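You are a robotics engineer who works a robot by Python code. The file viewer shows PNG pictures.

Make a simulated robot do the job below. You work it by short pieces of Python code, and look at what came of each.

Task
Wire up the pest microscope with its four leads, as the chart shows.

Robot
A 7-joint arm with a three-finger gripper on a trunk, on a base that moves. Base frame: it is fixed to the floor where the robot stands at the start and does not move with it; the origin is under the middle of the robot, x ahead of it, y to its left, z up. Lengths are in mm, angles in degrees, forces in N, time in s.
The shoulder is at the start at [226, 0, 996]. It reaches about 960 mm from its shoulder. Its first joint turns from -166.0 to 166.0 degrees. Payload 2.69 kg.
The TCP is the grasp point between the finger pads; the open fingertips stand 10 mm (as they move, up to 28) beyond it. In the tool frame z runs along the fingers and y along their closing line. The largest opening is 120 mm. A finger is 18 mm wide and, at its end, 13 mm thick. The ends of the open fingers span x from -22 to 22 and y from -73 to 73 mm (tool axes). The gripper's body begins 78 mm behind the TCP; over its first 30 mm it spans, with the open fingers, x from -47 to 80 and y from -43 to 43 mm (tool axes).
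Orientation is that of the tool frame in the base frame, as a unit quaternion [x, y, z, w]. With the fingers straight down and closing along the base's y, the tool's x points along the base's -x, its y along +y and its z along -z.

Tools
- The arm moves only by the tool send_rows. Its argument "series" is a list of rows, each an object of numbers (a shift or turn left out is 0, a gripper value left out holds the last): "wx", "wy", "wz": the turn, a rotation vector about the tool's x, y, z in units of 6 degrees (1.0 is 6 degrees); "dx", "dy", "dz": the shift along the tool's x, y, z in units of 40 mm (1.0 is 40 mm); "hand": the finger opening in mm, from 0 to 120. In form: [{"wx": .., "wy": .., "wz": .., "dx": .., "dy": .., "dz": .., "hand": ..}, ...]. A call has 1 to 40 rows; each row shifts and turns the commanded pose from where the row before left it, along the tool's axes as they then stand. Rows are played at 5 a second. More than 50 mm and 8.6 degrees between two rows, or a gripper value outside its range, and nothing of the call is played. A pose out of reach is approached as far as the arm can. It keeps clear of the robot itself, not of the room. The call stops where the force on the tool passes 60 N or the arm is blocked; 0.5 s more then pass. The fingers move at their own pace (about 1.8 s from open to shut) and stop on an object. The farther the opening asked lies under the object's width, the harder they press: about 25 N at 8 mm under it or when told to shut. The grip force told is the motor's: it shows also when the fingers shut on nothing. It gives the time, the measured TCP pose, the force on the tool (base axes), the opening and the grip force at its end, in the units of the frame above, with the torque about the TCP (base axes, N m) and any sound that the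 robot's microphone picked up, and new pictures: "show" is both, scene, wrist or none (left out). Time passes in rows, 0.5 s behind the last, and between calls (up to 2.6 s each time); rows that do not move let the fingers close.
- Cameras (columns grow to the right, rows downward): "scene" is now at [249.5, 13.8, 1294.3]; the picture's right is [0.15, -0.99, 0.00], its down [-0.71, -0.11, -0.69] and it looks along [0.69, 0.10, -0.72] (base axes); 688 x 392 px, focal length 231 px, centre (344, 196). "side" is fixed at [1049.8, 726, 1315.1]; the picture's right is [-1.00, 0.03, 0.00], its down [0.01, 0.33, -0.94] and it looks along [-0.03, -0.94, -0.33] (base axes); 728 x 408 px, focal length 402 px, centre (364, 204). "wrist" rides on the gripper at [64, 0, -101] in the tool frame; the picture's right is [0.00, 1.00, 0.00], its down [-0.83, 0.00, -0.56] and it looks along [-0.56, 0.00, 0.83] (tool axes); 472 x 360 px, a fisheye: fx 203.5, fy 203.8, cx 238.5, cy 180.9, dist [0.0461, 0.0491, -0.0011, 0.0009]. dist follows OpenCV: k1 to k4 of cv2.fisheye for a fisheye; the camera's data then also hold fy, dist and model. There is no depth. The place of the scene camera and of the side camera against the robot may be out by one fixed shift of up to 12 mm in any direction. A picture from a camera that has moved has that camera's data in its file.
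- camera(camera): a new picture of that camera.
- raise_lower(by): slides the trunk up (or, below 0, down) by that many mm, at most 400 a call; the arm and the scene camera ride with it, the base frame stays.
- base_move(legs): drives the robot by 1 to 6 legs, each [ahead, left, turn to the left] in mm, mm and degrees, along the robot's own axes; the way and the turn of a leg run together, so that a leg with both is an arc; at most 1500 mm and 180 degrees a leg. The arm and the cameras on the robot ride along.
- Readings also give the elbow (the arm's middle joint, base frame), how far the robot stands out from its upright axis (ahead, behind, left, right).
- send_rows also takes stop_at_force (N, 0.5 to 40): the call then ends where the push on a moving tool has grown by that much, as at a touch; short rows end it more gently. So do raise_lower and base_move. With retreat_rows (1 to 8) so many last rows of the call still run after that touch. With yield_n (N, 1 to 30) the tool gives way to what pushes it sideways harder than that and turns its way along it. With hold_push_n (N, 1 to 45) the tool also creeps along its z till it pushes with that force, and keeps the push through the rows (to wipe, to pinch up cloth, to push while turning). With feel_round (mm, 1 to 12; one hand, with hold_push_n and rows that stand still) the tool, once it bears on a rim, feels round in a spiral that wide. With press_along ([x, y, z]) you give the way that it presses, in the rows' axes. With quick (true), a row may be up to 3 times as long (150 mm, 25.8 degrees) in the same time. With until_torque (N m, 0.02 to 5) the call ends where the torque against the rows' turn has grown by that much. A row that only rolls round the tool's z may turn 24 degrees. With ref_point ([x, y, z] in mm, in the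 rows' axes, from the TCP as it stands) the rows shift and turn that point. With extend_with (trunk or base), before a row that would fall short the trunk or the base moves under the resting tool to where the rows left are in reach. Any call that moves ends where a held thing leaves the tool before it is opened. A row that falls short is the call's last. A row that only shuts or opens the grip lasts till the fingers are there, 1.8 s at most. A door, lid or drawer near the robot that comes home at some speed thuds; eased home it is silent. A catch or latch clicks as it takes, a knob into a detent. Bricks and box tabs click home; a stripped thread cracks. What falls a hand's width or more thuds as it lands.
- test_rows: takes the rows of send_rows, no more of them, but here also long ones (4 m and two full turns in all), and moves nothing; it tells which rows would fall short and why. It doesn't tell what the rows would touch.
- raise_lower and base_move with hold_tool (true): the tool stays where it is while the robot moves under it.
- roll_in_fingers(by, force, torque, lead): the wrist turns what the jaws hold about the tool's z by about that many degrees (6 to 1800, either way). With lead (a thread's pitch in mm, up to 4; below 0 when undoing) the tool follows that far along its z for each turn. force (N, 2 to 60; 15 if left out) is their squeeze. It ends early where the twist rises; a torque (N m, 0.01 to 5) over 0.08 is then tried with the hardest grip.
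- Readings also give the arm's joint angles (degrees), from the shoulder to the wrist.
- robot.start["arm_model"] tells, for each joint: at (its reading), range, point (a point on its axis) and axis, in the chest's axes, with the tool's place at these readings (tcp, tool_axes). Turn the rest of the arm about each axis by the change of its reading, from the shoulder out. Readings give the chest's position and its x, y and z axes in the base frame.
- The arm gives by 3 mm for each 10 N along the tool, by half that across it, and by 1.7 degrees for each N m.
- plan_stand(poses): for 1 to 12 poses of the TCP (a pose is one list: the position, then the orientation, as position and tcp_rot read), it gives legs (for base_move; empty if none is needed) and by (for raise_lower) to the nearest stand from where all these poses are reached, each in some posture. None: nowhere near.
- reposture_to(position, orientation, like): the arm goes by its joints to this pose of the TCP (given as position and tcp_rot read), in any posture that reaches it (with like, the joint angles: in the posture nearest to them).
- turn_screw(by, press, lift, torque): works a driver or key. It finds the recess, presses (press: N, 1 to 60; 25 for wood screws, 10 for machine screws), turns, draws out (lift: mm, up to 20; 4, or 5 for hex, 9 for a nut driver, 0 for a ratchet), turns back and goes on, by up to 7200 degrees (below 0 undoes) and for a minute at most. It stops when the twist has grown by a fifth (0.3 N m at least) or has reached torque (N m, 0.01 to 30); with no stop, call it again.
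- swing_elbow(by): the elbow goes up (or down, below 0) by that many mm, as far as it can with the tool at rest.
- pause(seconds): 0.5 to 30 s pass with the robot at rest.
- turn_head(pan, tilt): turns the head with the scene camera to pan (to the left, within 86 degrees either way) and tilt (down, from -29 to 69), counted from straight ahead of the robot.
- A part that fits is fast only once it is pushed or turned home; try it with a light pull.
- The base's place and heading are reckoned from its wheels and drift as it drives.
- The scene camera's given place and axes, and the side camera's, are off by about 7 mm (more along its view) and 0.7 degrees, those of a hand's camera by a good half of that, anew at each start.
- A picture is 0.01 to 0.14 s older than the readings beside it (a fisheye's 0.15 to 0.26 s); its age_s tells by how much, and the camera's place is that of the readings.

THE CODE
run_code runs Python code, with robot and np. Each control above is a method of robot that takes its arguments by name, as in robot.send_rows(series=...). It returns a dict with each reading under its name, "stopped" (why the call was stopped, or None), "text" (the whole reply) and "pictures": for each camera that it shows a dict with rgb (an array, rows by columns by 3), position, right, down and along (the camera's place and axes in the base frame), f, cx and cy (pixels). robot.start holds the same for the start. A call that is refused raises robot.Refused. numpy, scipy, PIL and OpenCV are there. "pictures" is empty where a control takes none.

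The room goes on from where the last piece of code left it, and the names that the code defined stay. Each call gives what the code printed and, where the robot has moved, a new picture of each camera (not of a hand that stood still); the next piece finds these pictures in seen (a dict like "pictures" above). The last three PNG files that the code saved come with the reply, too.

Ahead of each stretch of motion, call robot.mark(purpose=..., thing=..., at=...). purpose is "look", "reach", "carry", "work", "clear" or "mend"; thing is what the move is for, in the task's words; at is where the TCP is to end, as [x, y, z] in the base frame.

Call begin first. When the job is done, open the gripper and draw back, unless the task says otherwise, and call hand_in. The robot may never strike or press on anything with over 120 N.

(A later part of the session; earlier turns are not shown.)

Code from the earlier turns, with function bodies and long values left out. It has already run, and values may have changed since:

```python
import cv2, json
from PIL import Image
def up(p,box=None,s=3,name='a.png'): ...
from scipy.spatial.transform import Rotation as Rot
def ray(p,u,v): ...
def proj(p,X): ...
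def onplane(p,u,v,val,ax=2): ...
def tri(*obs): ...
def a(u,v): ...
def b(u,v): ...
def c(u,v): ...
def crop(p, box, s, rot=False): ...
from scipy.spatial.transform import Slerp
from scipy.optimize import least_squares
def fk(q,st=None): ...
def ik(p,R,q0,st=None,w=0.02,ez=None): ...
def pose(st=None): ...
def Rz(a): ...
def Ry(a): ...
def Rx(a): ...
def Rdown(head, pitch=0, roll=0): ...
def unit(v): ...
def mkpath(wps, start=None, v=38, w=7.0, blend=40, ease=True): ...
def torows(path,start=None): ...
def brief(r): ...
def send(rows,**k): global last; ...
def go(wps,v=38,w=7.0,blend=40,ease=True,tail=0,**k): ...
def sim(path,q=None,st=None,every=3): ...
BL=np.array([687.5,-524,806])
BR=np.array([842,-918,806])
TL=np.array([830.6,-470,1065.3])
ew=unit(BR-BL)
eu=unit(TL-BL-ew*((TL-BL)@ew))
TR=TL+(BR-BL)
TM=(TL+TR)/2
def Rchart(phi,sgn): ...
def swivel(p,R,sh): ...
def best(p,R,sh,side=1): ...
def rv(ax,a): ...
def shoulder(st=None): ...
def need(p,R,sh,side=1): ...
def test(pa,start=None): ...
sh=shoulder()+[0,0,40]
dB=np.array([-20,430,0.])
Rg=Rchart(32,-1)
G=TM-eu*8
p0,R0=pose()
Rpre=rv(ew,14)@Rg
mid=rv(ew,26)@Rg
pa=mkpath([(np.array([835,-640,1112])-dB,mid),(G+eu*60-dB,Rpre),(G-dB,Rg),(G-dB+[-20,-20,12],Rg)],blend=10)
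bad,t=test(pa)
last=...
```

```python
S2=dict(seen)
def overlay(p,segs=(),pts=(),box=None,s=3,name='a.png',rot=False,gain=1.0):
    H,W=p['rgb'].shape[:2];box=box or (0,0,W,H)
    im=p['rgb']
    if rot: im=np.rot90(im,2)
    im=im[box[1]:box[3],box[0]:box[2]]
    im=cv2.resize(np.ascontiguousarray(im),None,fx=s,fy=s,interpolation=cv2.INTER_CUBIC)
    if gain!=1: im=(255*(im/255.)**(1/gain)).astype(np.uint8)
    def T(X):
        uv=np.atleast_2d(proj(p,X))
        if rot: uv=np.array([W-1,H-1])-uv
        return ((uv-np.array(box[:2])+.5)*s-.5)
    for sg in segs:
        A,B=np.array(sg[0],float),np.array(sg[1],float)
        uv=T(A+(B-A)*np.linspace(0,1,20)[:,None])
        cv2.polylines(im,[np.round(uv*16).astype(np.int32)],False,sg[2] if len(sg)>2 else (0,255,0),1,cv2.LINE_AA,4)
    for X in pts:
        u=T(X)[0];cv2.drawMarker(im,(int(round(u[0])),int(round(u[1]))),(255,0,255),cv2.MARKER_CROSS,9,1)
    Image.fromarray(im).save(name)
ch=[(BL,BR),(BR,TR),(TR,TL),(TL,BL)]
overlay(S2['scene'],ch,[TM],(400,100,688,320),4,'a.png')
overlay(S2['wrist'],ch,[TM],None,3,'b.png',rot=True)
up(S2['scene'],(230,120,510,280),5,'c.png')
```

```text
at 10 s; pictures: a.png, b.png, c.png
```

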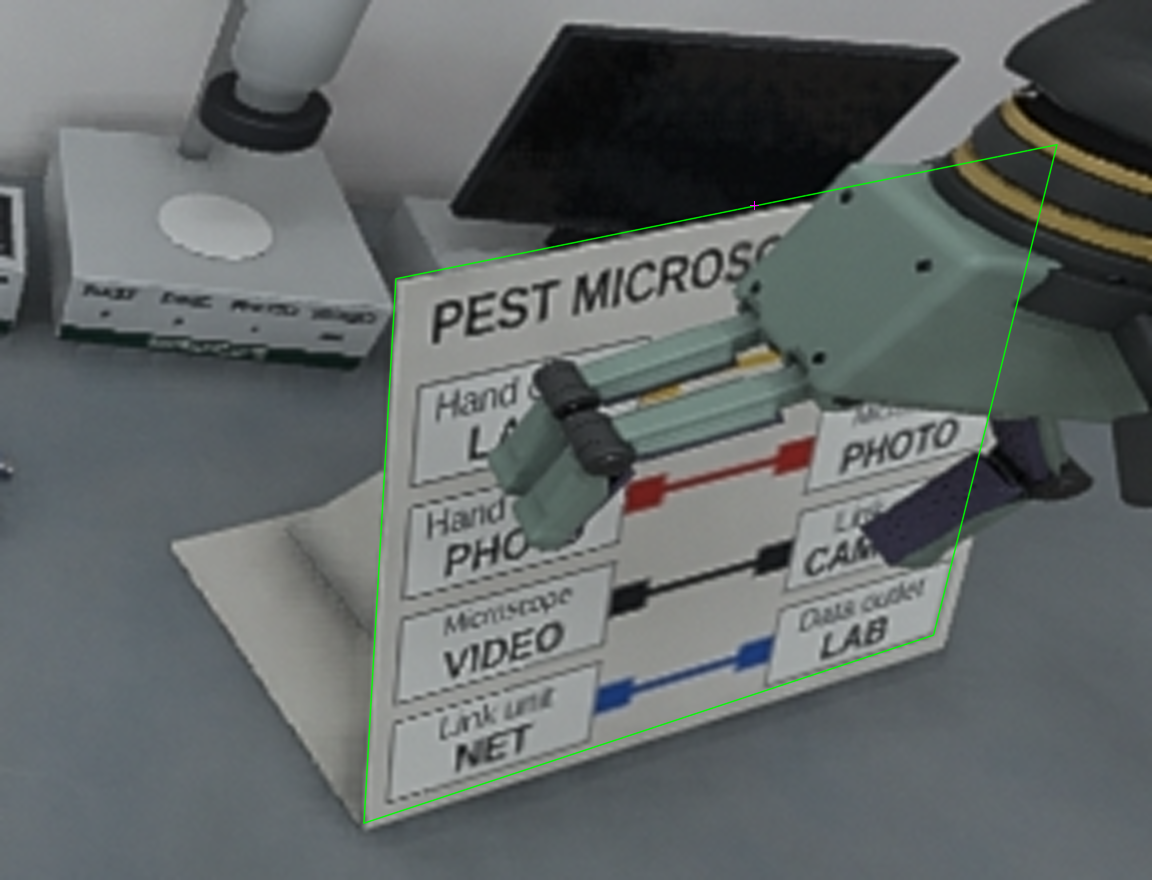

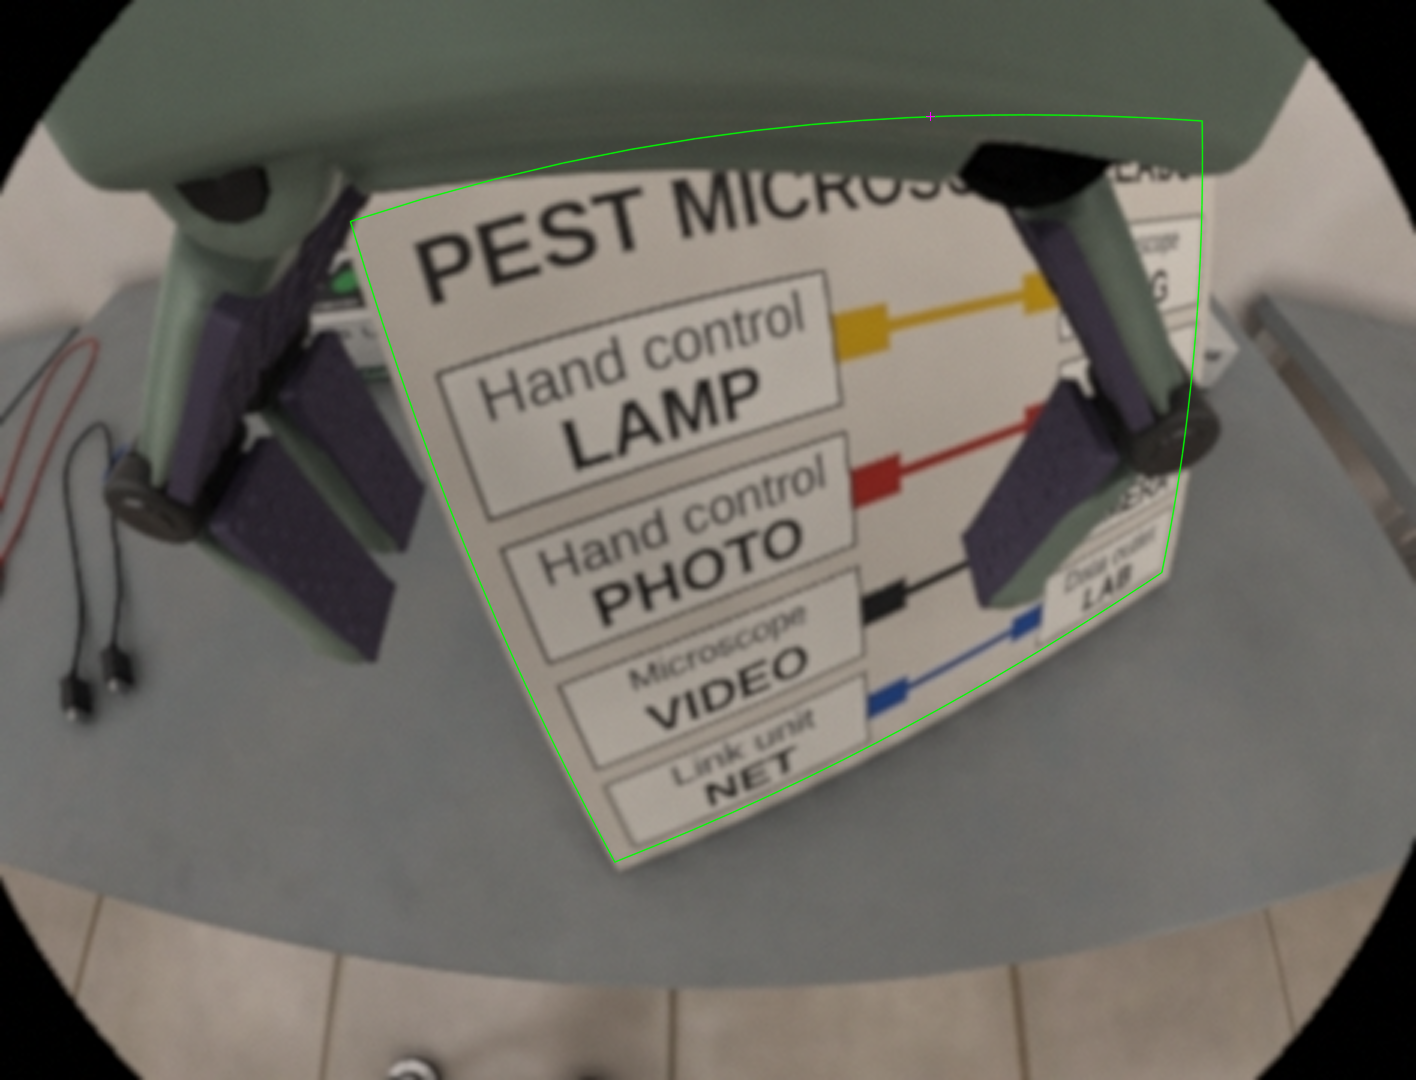

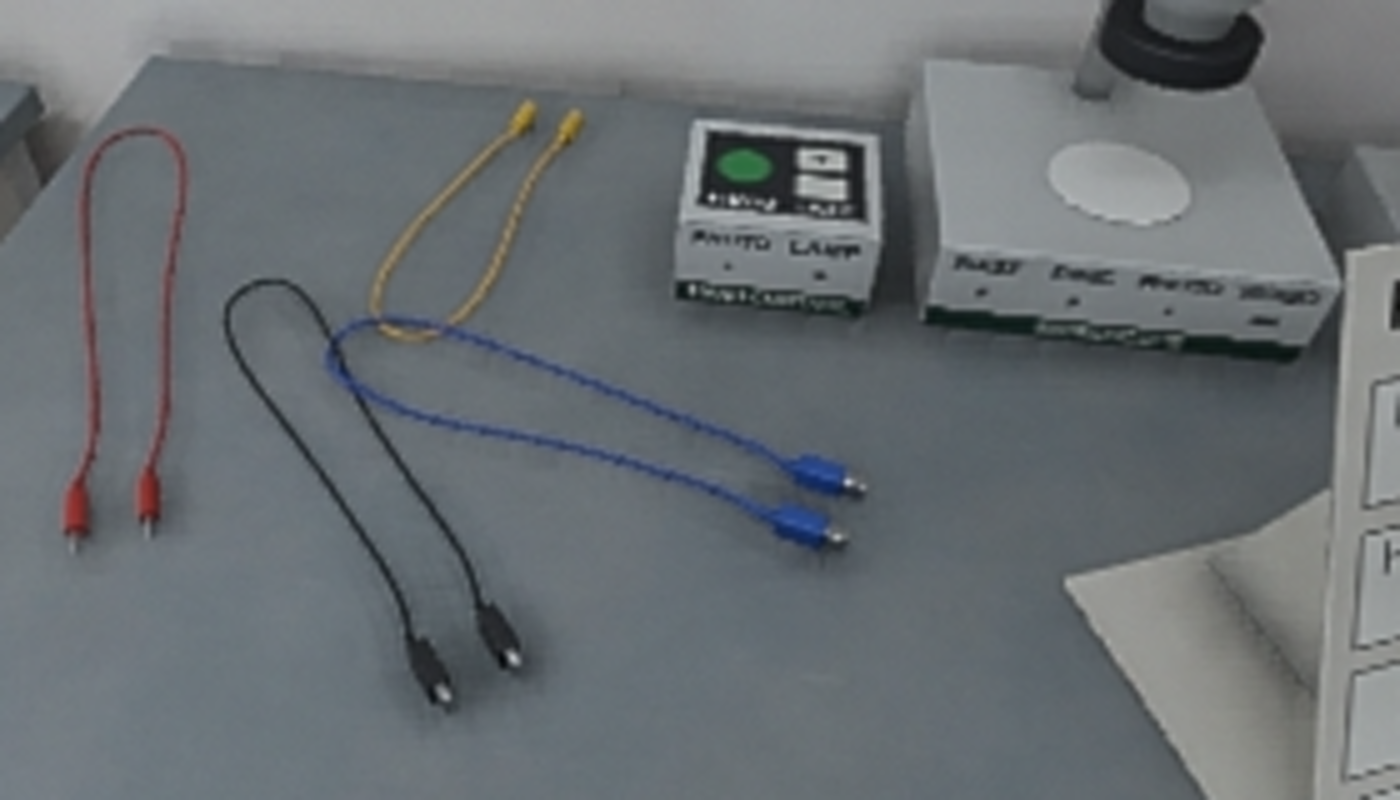

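```python
a3=crop(S2['scene'],(400,100),4);w3=crop(S2['wrist'],(0,0),3,True)
def chartpts(x):
    c=np.array([x[0],x[1],x[3]]);e=np.array([np.cos(np.radians(x[2])),np.sin(np.radians(x[2])),0]);bk=np.array([-e[1],e[0],0])
    u=bk*np.sin(np.radians(x[4]))+np.array([0,0,np.cos(np.radians(x[4]))]);Wd,Ht=x[5],x[6]
    return dict(BL=c-e*Wd/2,BR=c+e*Wd/2,TL=c-e*Wd/2+u*Ht,TR=c+e*Wd/2+u*Ht,KL=c-e*Wd/2+bk*x[7],KR=c+e*Wd/2+bk*x[7],ew=e,eu=u)
def fitchart(obs,x0,wt):
    def f(x):
        C=chartpts(x);e=[proj(o[0],C[n])-np.array(o[1:]) for n,o in obs]
        return np.concatenate(e+[(x-x0)*wt])
    s=least_squares(f,x0);print('res',s.fun[:2*len(obs)]);return s.x
xc=fitchart([('TL',a3(398,281)),('BL',a3(364,828)),('BR',a3(944,647)),('KL',a3(171,545)),('TL',w3(346,216)),('BL',w3(620,870)),('BR',w3(1166,583))],
  np.array([765,-721,-68.6,806,30.5,423,301,190.]),np.array([0,0,0,.1,.2,.1,.1,0]))
print(xc);C=chartpts(xc);ew,eu=C['ew'],C['eu'];TM=(C['TL']+C['TR'])/2;en=np.cross(ew,eu);print(TM,C)
xc_home=xc.copy()
Rg=Rchart(32,-1);G=TM-eu*8;Rpre=rv(ew,12)@Rg
pa=mkpath([(np.array([825,-640,1116]),rv(ew,26)@Rg,70),(G+eu*62,Rpre,50)],blend=15)
bad,t=test(pa);print(t)
if not bad:
    robot.mark(purpose="reach",thing="chart",at=G.round().tolist())
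    send(torows(pa));print(pa[-1][0])
```

```text
res [ 0.3 -1.   0.4  0.9 -0.2  0.2  0.4 -0.2 -0.1 -0.5  0.7  0.5 -0.   0.3]
[ 759.6 -723.6  -69.1  802.7   30.4  424.1  306.7  193. ]
[ 904.5 -668.4 1067.3] {'BL': array([ 684.1, -525.4,  802.7]), 'BR': array([ 835.1, -921.7,  802.7]), 'TL': array([ 829. , -470.2, 1067.3]), 'TR': array([ 980. , -866.5, 1067.3]), 'KL': array([ 864.4, -456.7,  802.7]), 'KR': array([1015.4, -853. ,  802.7]), 'ew': array([ 0.4, -0.9,  0. ]), 'eu': array([0.5, 0.2, 0.9])}
every row is in reach
t 14.0 stop None p [ 931.9 -659.5 1115.5] head/pitch/roll [-57.8  30.1 -21.8] F [0.0, -0.3, -0.2] M [-0.01, 0.0, 0.02] w 49.6 0.0
  q [66.6, 115.0, -80.6, 70.6, 72.9, -110.7, 57.9] elbow [602.7, -526.0, 1190.3] chest [354.8, -232.3, 1034.6]
  > joints allow a turn about the tool's z of: [110.0, -230.0]
[ 930.  -658.6 1113.9]
at 14 s; pictures: scene, wrist, side
```

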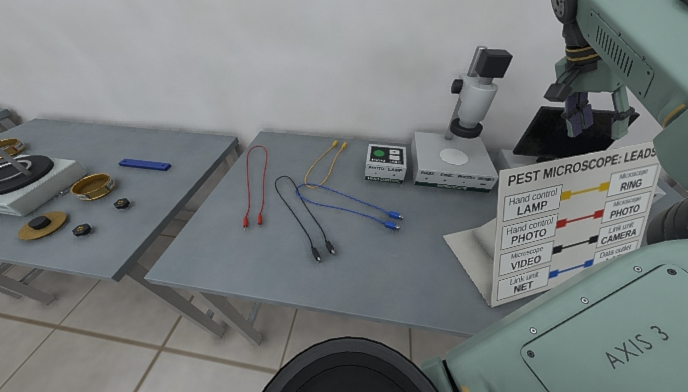

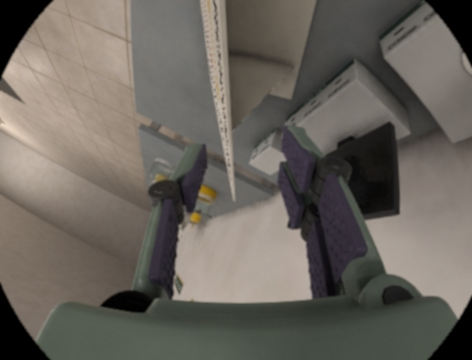

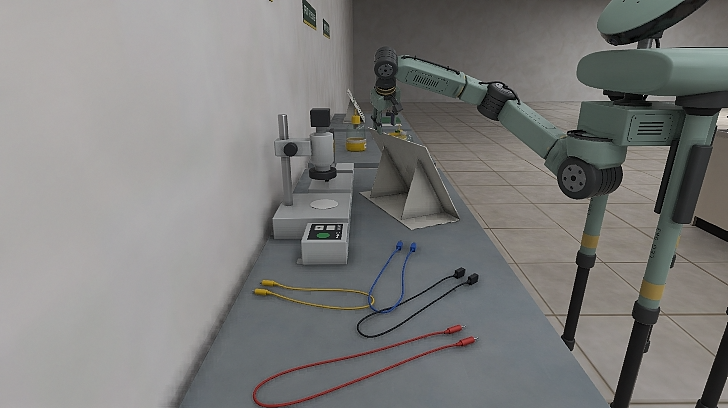

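```python
S3=dict(seen)
ch=[(C['BL'],C['BR']),(C['BR'],C['TR']),(C['TR'],C['TL'],(255,0,0)),(C['TL'],C['BL'])]
overlay(S3['wrist'],ch,[TM,pose()[0]],(120,0,472,260),4,'a.png')
overlay(S3['scene'],ch,[TM,pose()[0]],(480,40,688,220),5,'b.png')
```

```text
at 14 s; pictures: a.png, b.png
```

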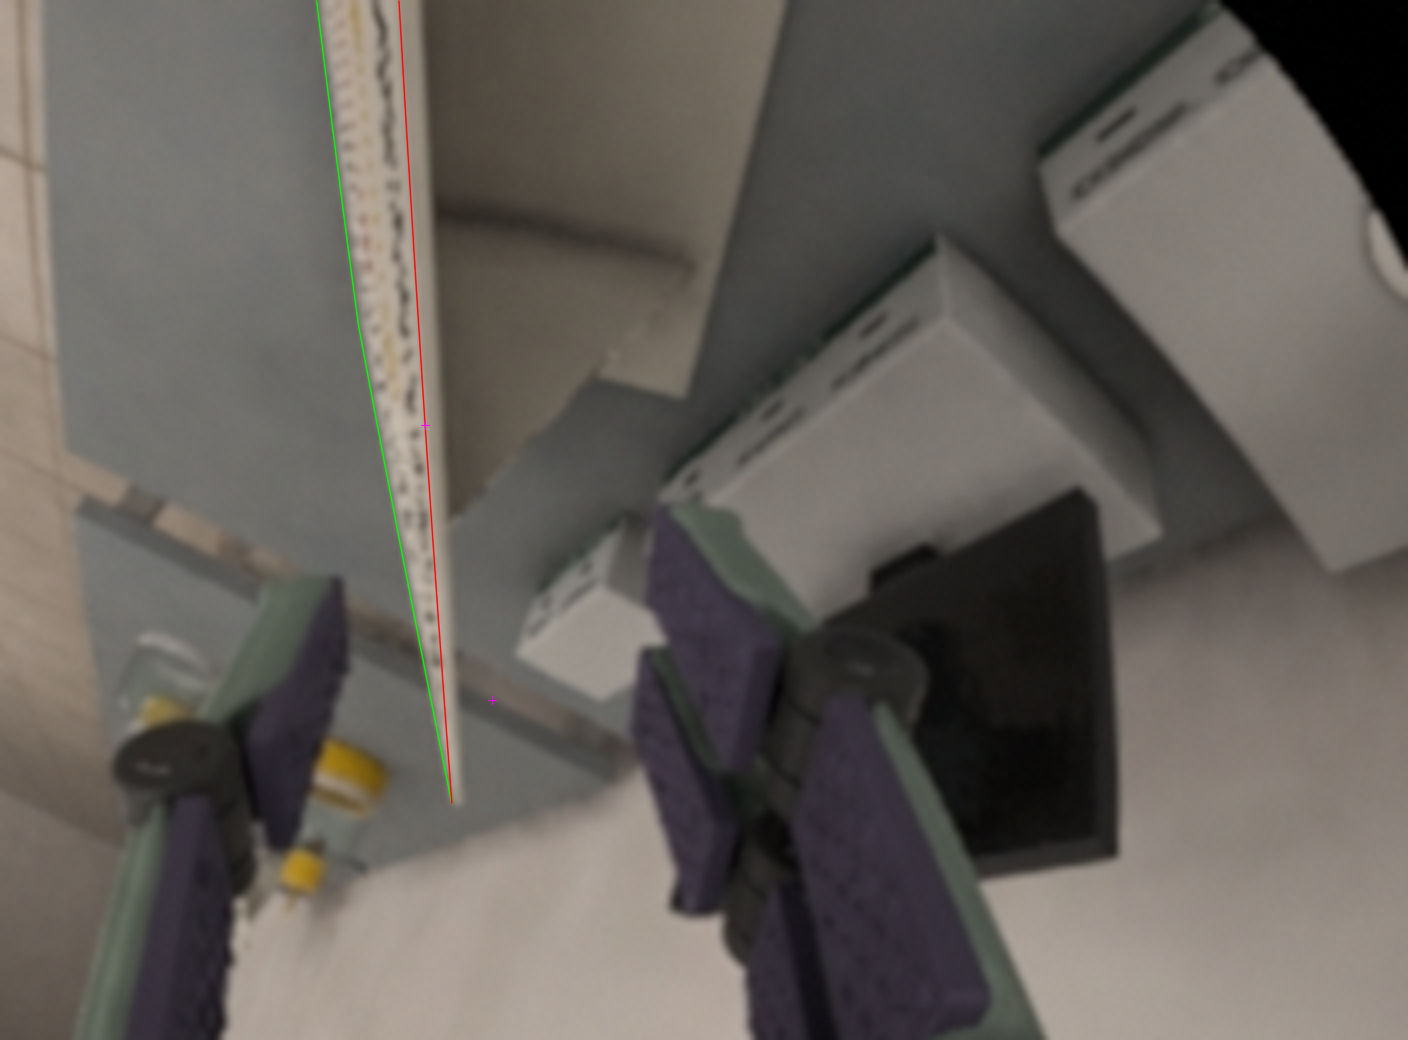

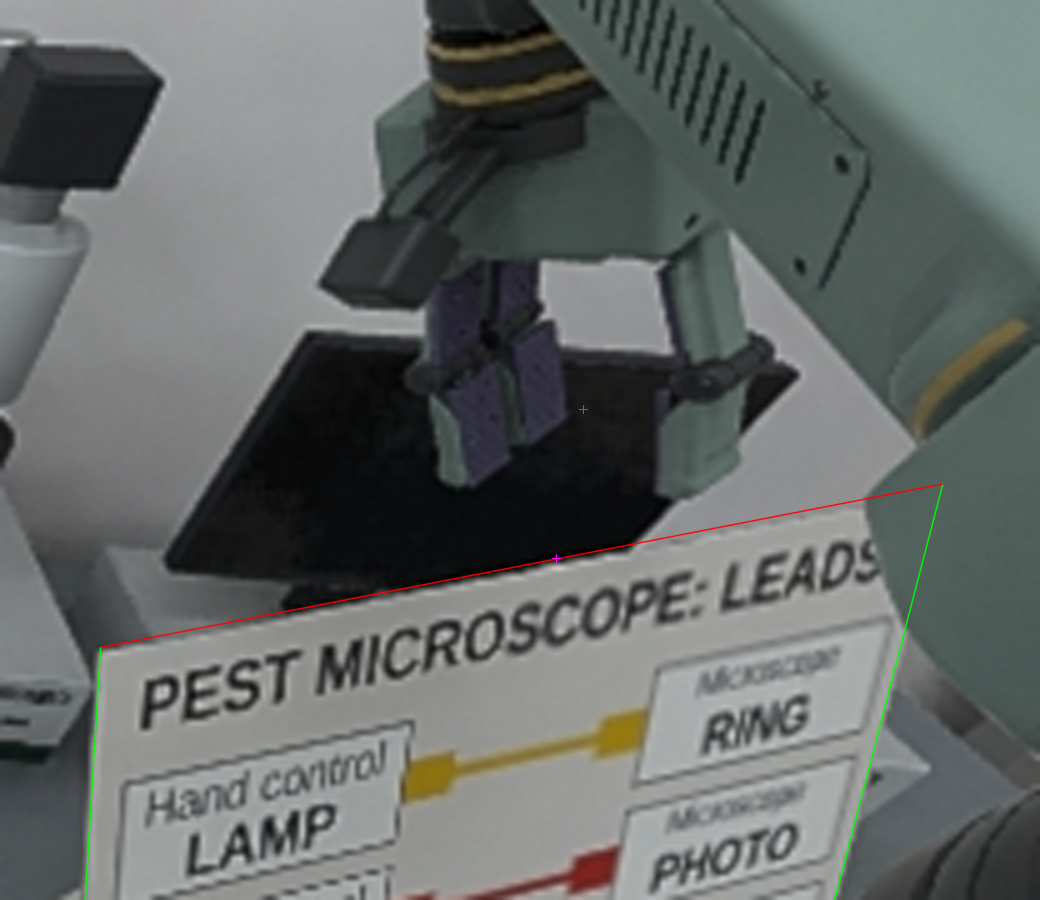

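```python
G=TM-eu*8-en*2
go([(G+eu*20,Rg,36),(G,Rg,24)],v=14,w=3,blend=8,stop_at_force=8)
if not last['stopped']:
    send([{'hand':0},{'dx':0},{'dx':0}],show='wrist')
```

```text
t 17.1 stop None p [ 899.9 -668.5 1058.9] head/pitch/roll [-51.8  27.3 -34.3] F [-0.1, -0.3, 0.2] M [-0.01, -0.01, -0.01] w 23.5 0.1
  q [69.0, 112.5, -86.9, 78.7, 70.5, -113.4, 58.1] elbow [591.3, -539.4, 1173.6] chest [354.9, -232.3, 1034.0]
  > joints allow a turn about the tool's z of: [110.0, -230.0]
t 18.5 stop None p [ 899.8 -668.6 1059. ] head/pitch/roll [-51.6  27.2 -34.2] F [-0.2, -0.7, 0.5] M [0.03, 0.09, 0.04] w 3.4 22.0
  q [69.0, 112.5, -86.9, 78.7, 70.5, -113.4, 57.9] elbow [591.3, -539.4, 1173.6] chest [354.9, -232.3, 1034.0]
  > mean force: [-0.22, -0.44, 0.19]
  > joints allow a turn about the tool's z of: [110.0, -230.0]
at 19 s; pictures: scene, wrist, side
```

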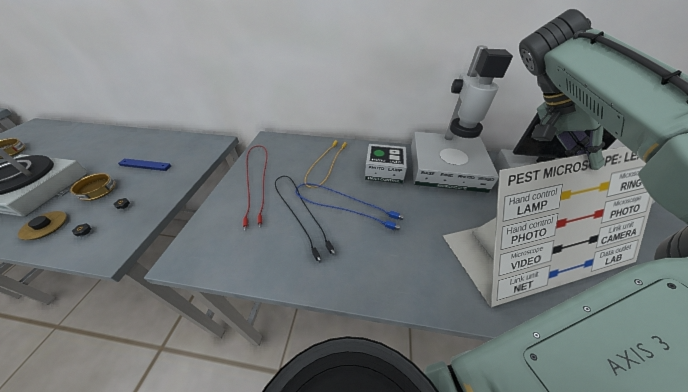

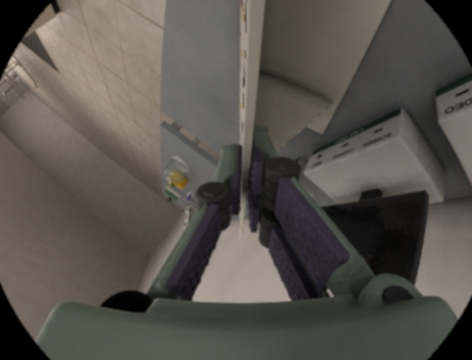

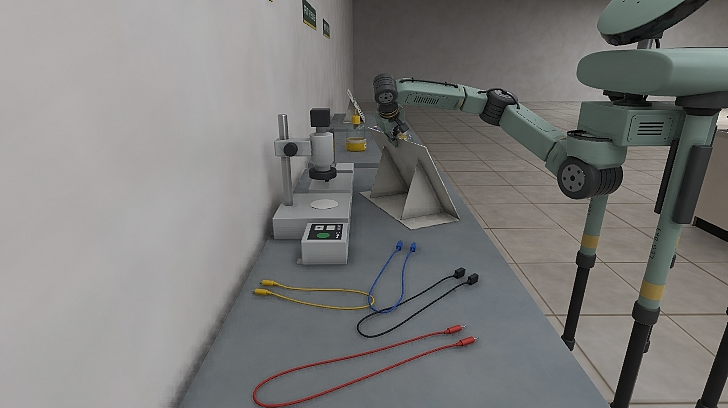

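```python
robot.mark(purpose="carry",thing="chart (out of the way of the link unit)",at=[765,-1100,1059])
p,R=pose();Pgrip,Rgrip=p.copy(),R.copy()
go([(p+[-4,-1,16],R)],v=4,tail=3,stop_at_force=12)
```

```text
t 20.7 stop None p [ 897.1 -669.6 1074.2] head/pitch/roll [-51.6  27.4 -34.4] F [0.4, 0.3, -2.6] M [0.08, -0.2, 0.0] w 3.4 21.7
  q [69.5, 114.2, -86.6, 78.3, 71.5, -113.5, 57.2] elbow [591.3, -538.4, 1185.1] chest [354.5, -233.8, 1034.6]
  > mean force: [0.08, -0.03, -2.5]
  > joints allow a turn about the tool's z of: [110.0, -210.0]
at 21 s; pictures: scene, wrist, side
```

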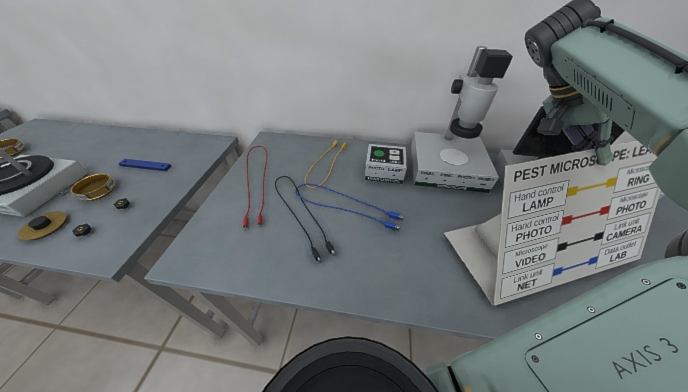

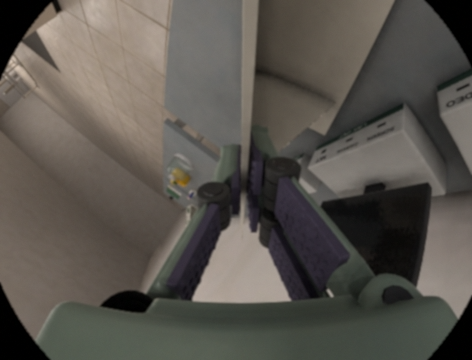

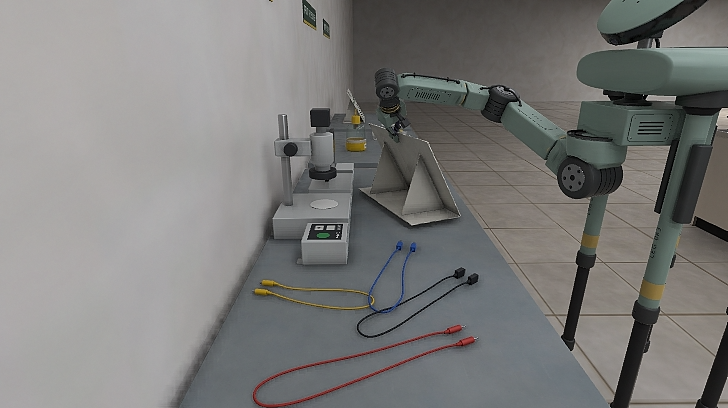

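```python
p,R=pose()
for tgt in ((690,-735),(725,-735),(765,-735)):
    pa=mkpath([(np.array([tgt[0],tgt[1],1080]),Rz(20)@R)],v=25,w=3)
    bad,t=test(pa);print(tgt,t[:200]);sim(pa,every=100)
print(last['robot x, y, heading'])
```

```text
(690, -735) every row is in reach
0 p [ 890.2 -671.8 1074.4] q [  71.  114.  -86.   80.   72. -113.   57.] err 0.0 0.0 elb [ 581. -542. 1185.] wr [ 937. -519. 1247.]
10 p [ 690. -735. 1080.] q [114. 109. -68. 112.  72. -98.  34.] err 0.0 0.0 elb [ 334. -554. 1162.] wr [ 683. -575. 1252.]
(725, -735) every row is in reach
0 p [ 890.6 -672.1 1074.4] q [  71.  114.  -86.   80.   72. -113.   57.] err 0.0 0.0 elb [ 582. -542. 1185.] wr [ 937. -519. 1247.]
9 p [ 725. -735. 1080.] q [108. 110. -71. 108.  72. -99.  36.] err 0.0 0.0 elb [ 367. -562. 1169.] wr [ 718. -575. 1252.]
(765, -735) every row is in reach
0 p [ 891.4 -672.4 1074.4] q [  71.  114.  -86.   80.   72. -113.   57.] err 0.0 0.0 elb [ 582. -541. 1185.] wr [ 938. -519. 1247.]
8 p [ 765. -735. 1080.] q [102. 111. -74. 103.  71. -99.  37.] err 0.0 0.0 elb [ 405. -568. 1175.] wr [ 758. -575. 1252.]
[230.2, -229.9, -2.4]
at 21 s; pictures: scene, wrist, side
```

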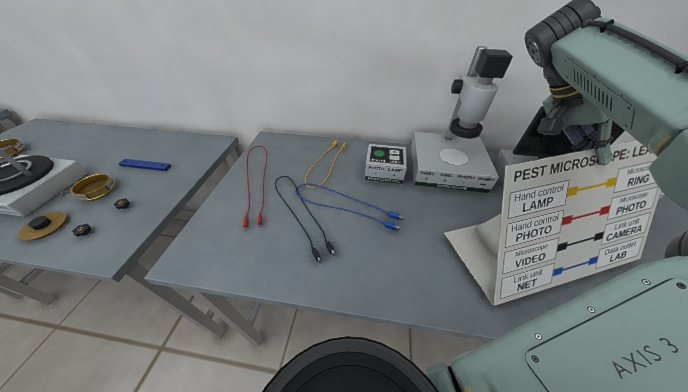

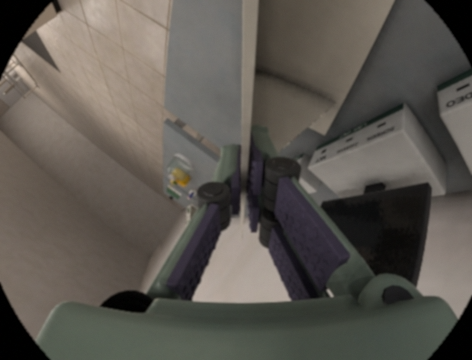

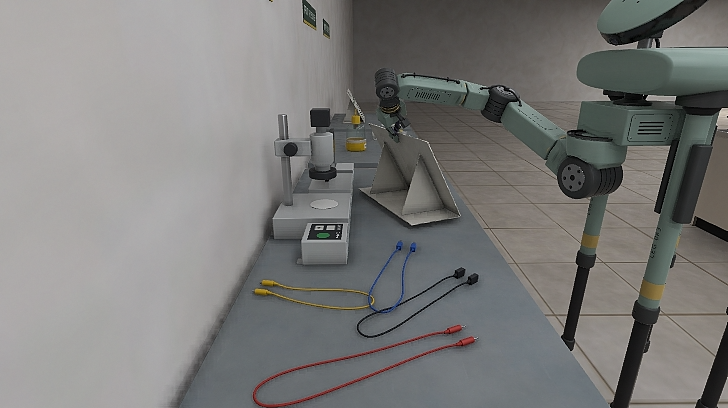

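```python
def drive(dx,dy,turn=0,**k):
    global last
    h=np.radians(last['robot x, y, heading'][2])
    leg=[float(round(dx*np.cos(h)+dy*np.sin(h),1)),float(round(-dx*np.sin(h)+dy*np.cos(h),1)),turn]
    last=robot.base_move(legs=[leg],**k);brief(last);print('  base',last['robot x, y, heading']);return last
go([(np.array([705,-725,1086]),Rz(20)@R)],v=25,w=3)
if not last['stopped']: drive(70,-365)
```

```text
t 23.5 stop None p [ 706.4 -722.3 1087. ] head/pitch/roll [-31.7  27.4 -34.8] F [-0.4, 0.0, -2.9] M [0.09, -0.13, 0.04] w 3.4 22.7
  q [110.9, 108.9, -67.4, 111.3, 72.3, -101.1, 35.5] elbow [352.8, -558.8, 1163.4] chest [354.1, -233.2, 1033.4]
  > joints allow a turn about the tool's z of: [140.0, -20.0]
t 26.9 stop None p [  771.1 -1099.2  1086.8] head/pitch/roll [-32.   27.5 -34.7] F [0.1, 0.9, -3.2] M [0.06, -0.14, 0.0] w 3.4 22.4
  q [110.9, 109.0, -67.4, 111.2, 72.4, -101.1, 35.5] elbow [419.8, -930.9, 1164.5] chest [424.2, -606.2, 1033.9]
  base [301.7, -600.2, -2.9]
at 27 s; pictures: scene, wrist, side
```

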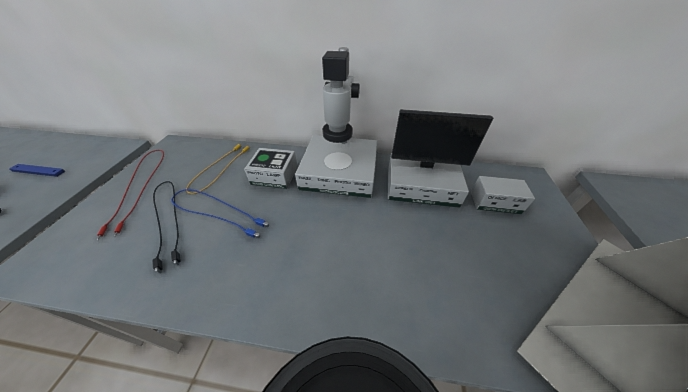

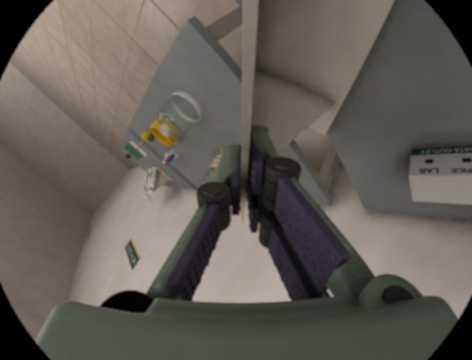

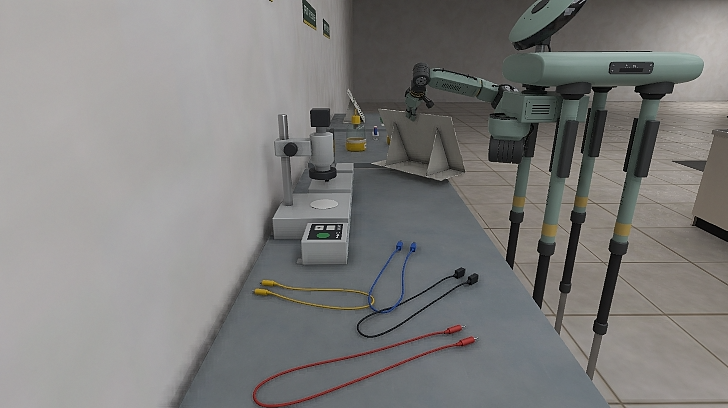

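```python
S4=dict(seen);s4=S4['scene']
print('right edge',[onplane(s4,*uv,805) for uv in ((543,168),(598,242))],'front',[onplane(s4,*uv,805) for uv in ((0,300),(260,346),(520,391))])
p,R=pose();print('COM approx',p+[-50,-30,0])
up(s4,(230,130,550,230),5,'a.png')
go([(np.array([p[0],p[1],1070]),R),(np.array([p[0],p[1],1059]),R)],v=7,blend=0,tail=2,stop_at_force=5)
```

```text
right edge [array([ 1259.7, -1250.2,   805. ]), array([  947.8, -1240.4,   805. ])] front [array([664., 175., 805.]), array([ 633.7, -426.9,  805. ]), array([ 611.2, -902.3,  805. ])]
COM approx [  721.1 -1129.2  1086.8]
t 28.8 stop None p [  770.9 -1098.8  1060.5] head/pitch/roll [-32.1  27.2 -34.9] F [0.4, 0.4, -1.9] M [0.13, 0.02, 0.03] w 3.4 22.9
  q [111.1, 106.8, -69.6, 113.8, 70.0, -100.6, 37.3] elbow [413.3, -933.6, 1148.1] chest [424.4, -606.6, 1033.9]
  > mean force: [0.7, 0.19, -1.6]
  > joints allow a turn about the tool's z of: [140.0, -30.0]
at 29 s; pictures: scene, wrist, side, a.png
```

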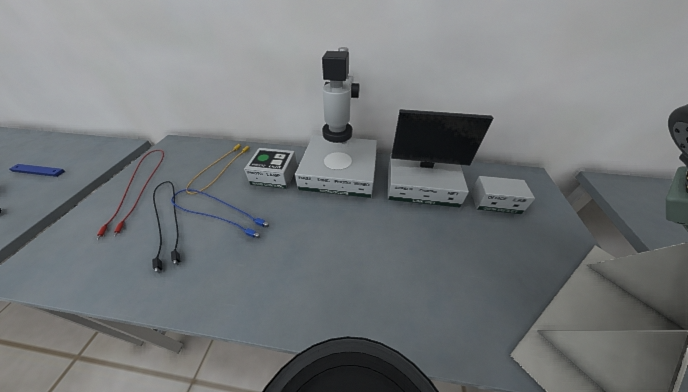

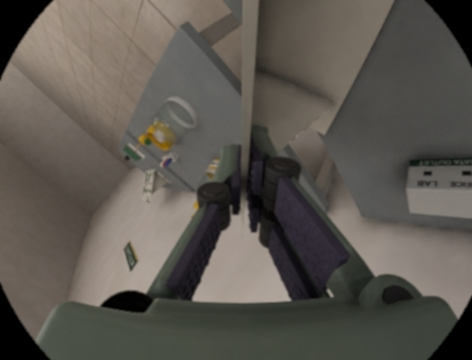

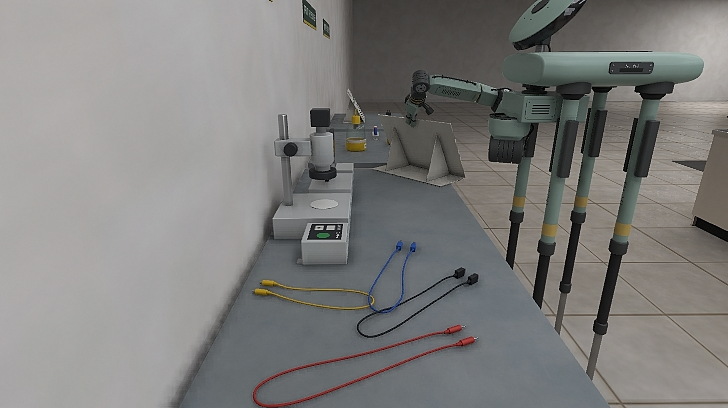

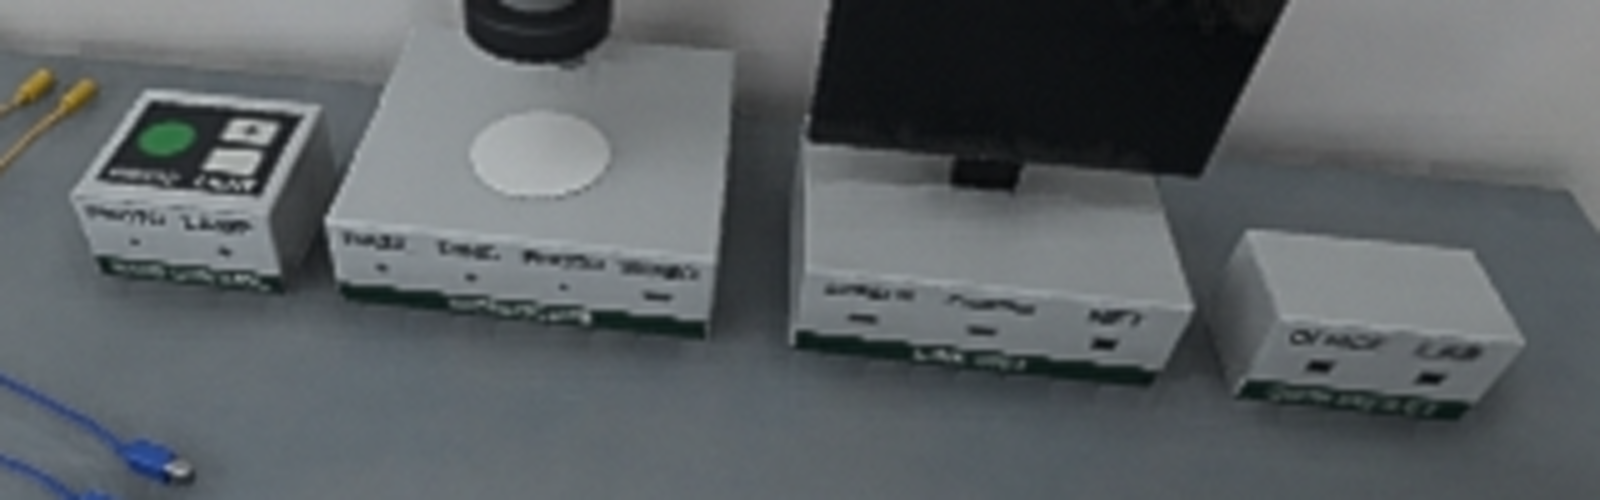

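```python
S5=dict(seen);s5=S5['scene']
def avgpic(cam,n=6):
    ps=[robot.camera(camera=cam)['pictures'][cam] for _ in range(n)]
    p=dict(ps[-1]);p['f32']=np.mean([x['rgb'].astype(np.float32) for x in ps],0);p['rgb']=np.clip(p['f32']+.5,0,255).astype(np.uint8);return p
s5=avgpic('scene',4)
up(s5,(140,170,290,290),9,'a.png');up(s5,(290,165,545,220),6,'b.png')
```

```text
at 29 s; pictures: a.png, b.png
```

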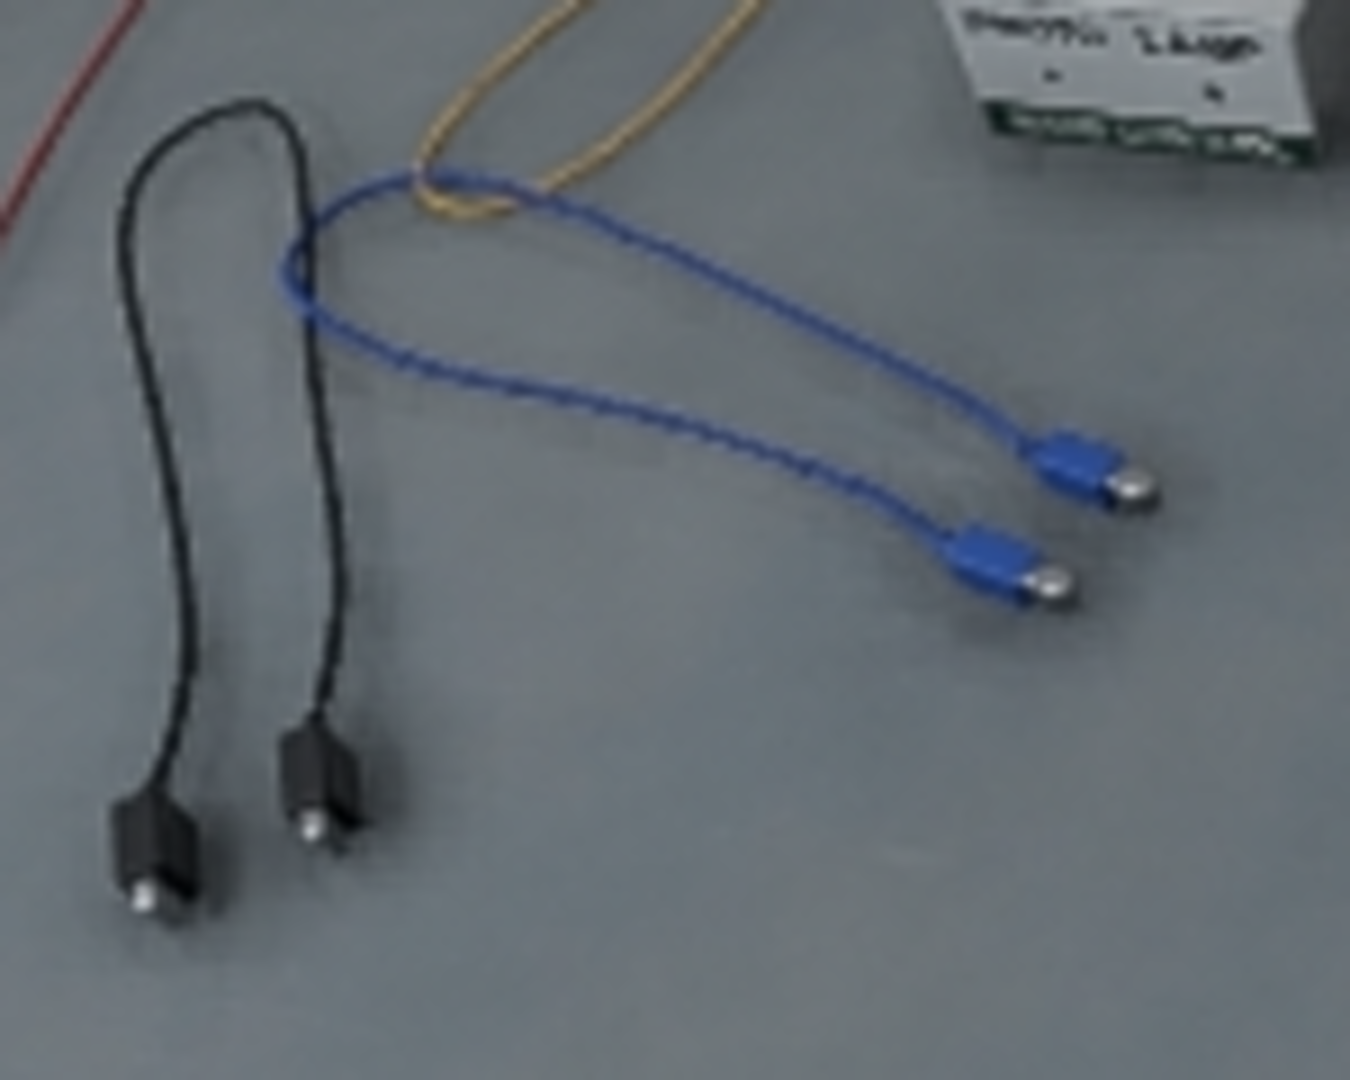

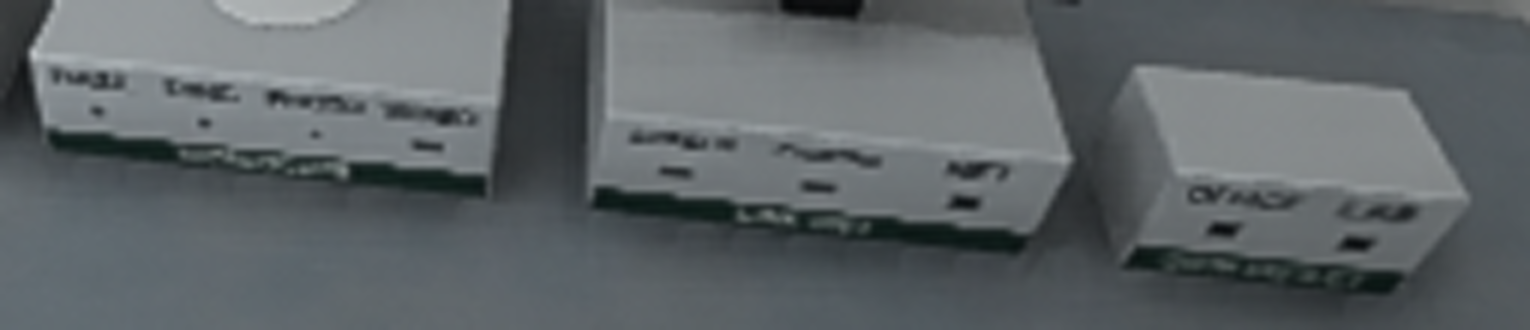

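```python
c5=crop(s5,(140,170),9);d5=crop(s5,(290,165),6)
ZT=805.
def plugline(A,B): d=B-A;return (A+B)/2,np.degrees(np.arctan2(d[1],d[0])),np.linalg.norm(d)
for n,(u,v),z in (('blu1',((945,545),(1065,588)),813),('blu2',((1028,450),(1148,492)),813),('blk1',((155,790),(160,905)),816),('blk2',((320,720),(325,835)),816)):
    print(n,plugline(onplane(*c5(*u),z),onplane(*c5(*v),z)))
for n,uv in dict(BASE=(98,111),RING=(205,123),PHOTO=(315,134),VIDEO=(428,146),L1=(676,172),L2=(819,187),NET=(965,202),OFF=(1223,229),LAB=(1356,243)).items(): print(n,onplane(*d5(*uv),835))
print('bottoms',[onplane(*d5(*uv),ZT) for uv in ((50,147),(487,196),(593,208),(1026,252),(1124,267),(1402,295))])
p,R=pose();Ppark,Rpark=p+[0,0,-1.5],R.copy()
eup=Rz(19.5)@eu;ewp=Rz(19.5)@ew
B1=onplane(*c5(995,563),813);print(B1)
hb=-108
path=mkpath([(Ppark+eup*75,rv(ewp,10)@R,40),(np.array([880,-800,1080]),Rdown(-70,12),40),(np.array([900,-480,980]),Rdown(-100,0),30),(np.array([B1[0],B1[1]+5,905]),Rdown(hb),30)],start=(Ppark,R),v=40)
print(len(path),test([(Ppark,R)]+path)[1]);sim(path)
```

```text
blu1 (array([ 885.5, -315.4,  813. ]), np.float64(-105.6854031316386), np.float64(43.381553201552464))
blu2 (array([ 922.9, -327.9,  813. ]), np.float64(-106.16866994508266), np.float64(44.850910738940904))
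blk1 (array([ 774.3, -124. ,  816. ]), np.float64(-143.53527500533494), np.float64(39.088905101670186))
blk2 (array([ 798.3, -155.7,  816. ]), np.float64(-145.95532570908105), np.float64(40.16115343481048))
BASE [1069.8 -429.8  835. ]
RING [1066.  -487.3  835. ]
PHOTO [1063.1 -545.3  835. ]
VIDEO [1059.7 -604.   835. ]
L1 [1052.7 -729.3  835. ]
L2 [1048.7 -799.4  835. ]
NET [1045.  -869.6  835. ]
OFF [1038.3 -990.   835. ]
LAB [ 1034.9 -1050.3   835. ]
bottoms [array([1070.5, -399.5,  805. ]), array([1055.9, -636.7,  805. ]), array([1052.4, -691.9,  805. ]), array([1042.2, -908.8,  805. ]), array([1036.5, -955.1,  805. ]), array([ 1030.6, -1085.7,   805. ])]
[ 886.4 -312.1  813. ]
25 would fall short: row 21, 22, 23, 24, 25, 26 (row 21: joint 2, 7 at its end (1 is at the shoulder); short by 11.0 mm and 1.0 degrees; another posture of the arm reaches the last pose; with extend_with the robot looks for a place from which the rows are in reach)
0 p [  775.4 -1095.   1069. ] q [ 110.  107.  -68.  113.   72. -101.   37.] err 0.0 0.0 elb [ 419. -937. 1152.] wr [ 769. -937. 1243.]
3 p [  811.2 -1035.4  1117.5] q [ 104.  110.  -60.  107.   84. -107.   47.] err 0.0 0.0 elb [ 456. -939. 1173.] wr [ 788. -906. 1313.]
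6 p [ 843.3 -925.4 1100. ] q [  95.  112.  -60.  110.   98. -112.   73.] err 0.0 0.0 elb [ 507. -939. 1187.] wr [ 827. -833. 1316.]
9 p [ 874.5 -815.4 1081.8] q [  86.  115.  -61.  112.  111. -108.   99.] err 0.0 0.0 elb [ 559. -932. 1199.] wr [ 859. -762. 1311.]
12 p [ 885.9 -705.  1050.3] q [  77.  119.  -65.  117.  120. -101.  124.] err 0.0 0.0 elb [ 611. -909. 1221.] wr [ 877. -672. 1283.]
15 p [ 892.8 -594.6 1015.8] q [ 63. 123. -71. 119. 124. -92. 147.] err 0.0 0.0 elb [ 675. -868. 1239.] wr [ 890. -577. 1251.]
18 p [ 898.5 -484.5  980.4] q [ 45. 123. -79. 117. 124. -84. 169.] err 0.0 0.0 elb [ 749. -811. 1235.] wr [ 898. -482. 1216.]
21 p [ 892.  -377.9  935.7] q [ 27. 123. -93. 107. 126. -77. 171.] err 26.1 8.1 elb [ 805. -731. 1228.] wr [ 935. -398. 1170.]
24 p [ 886.4 -307.1  905. ] q [  10.  123. -106.   97.  131.  -73.  171.] err 37.9 11.8 elb [ 831. -649. 1222.] wr [ 956. -321. 1133.]
at 29 s; pictures: scene, wrist, side
```

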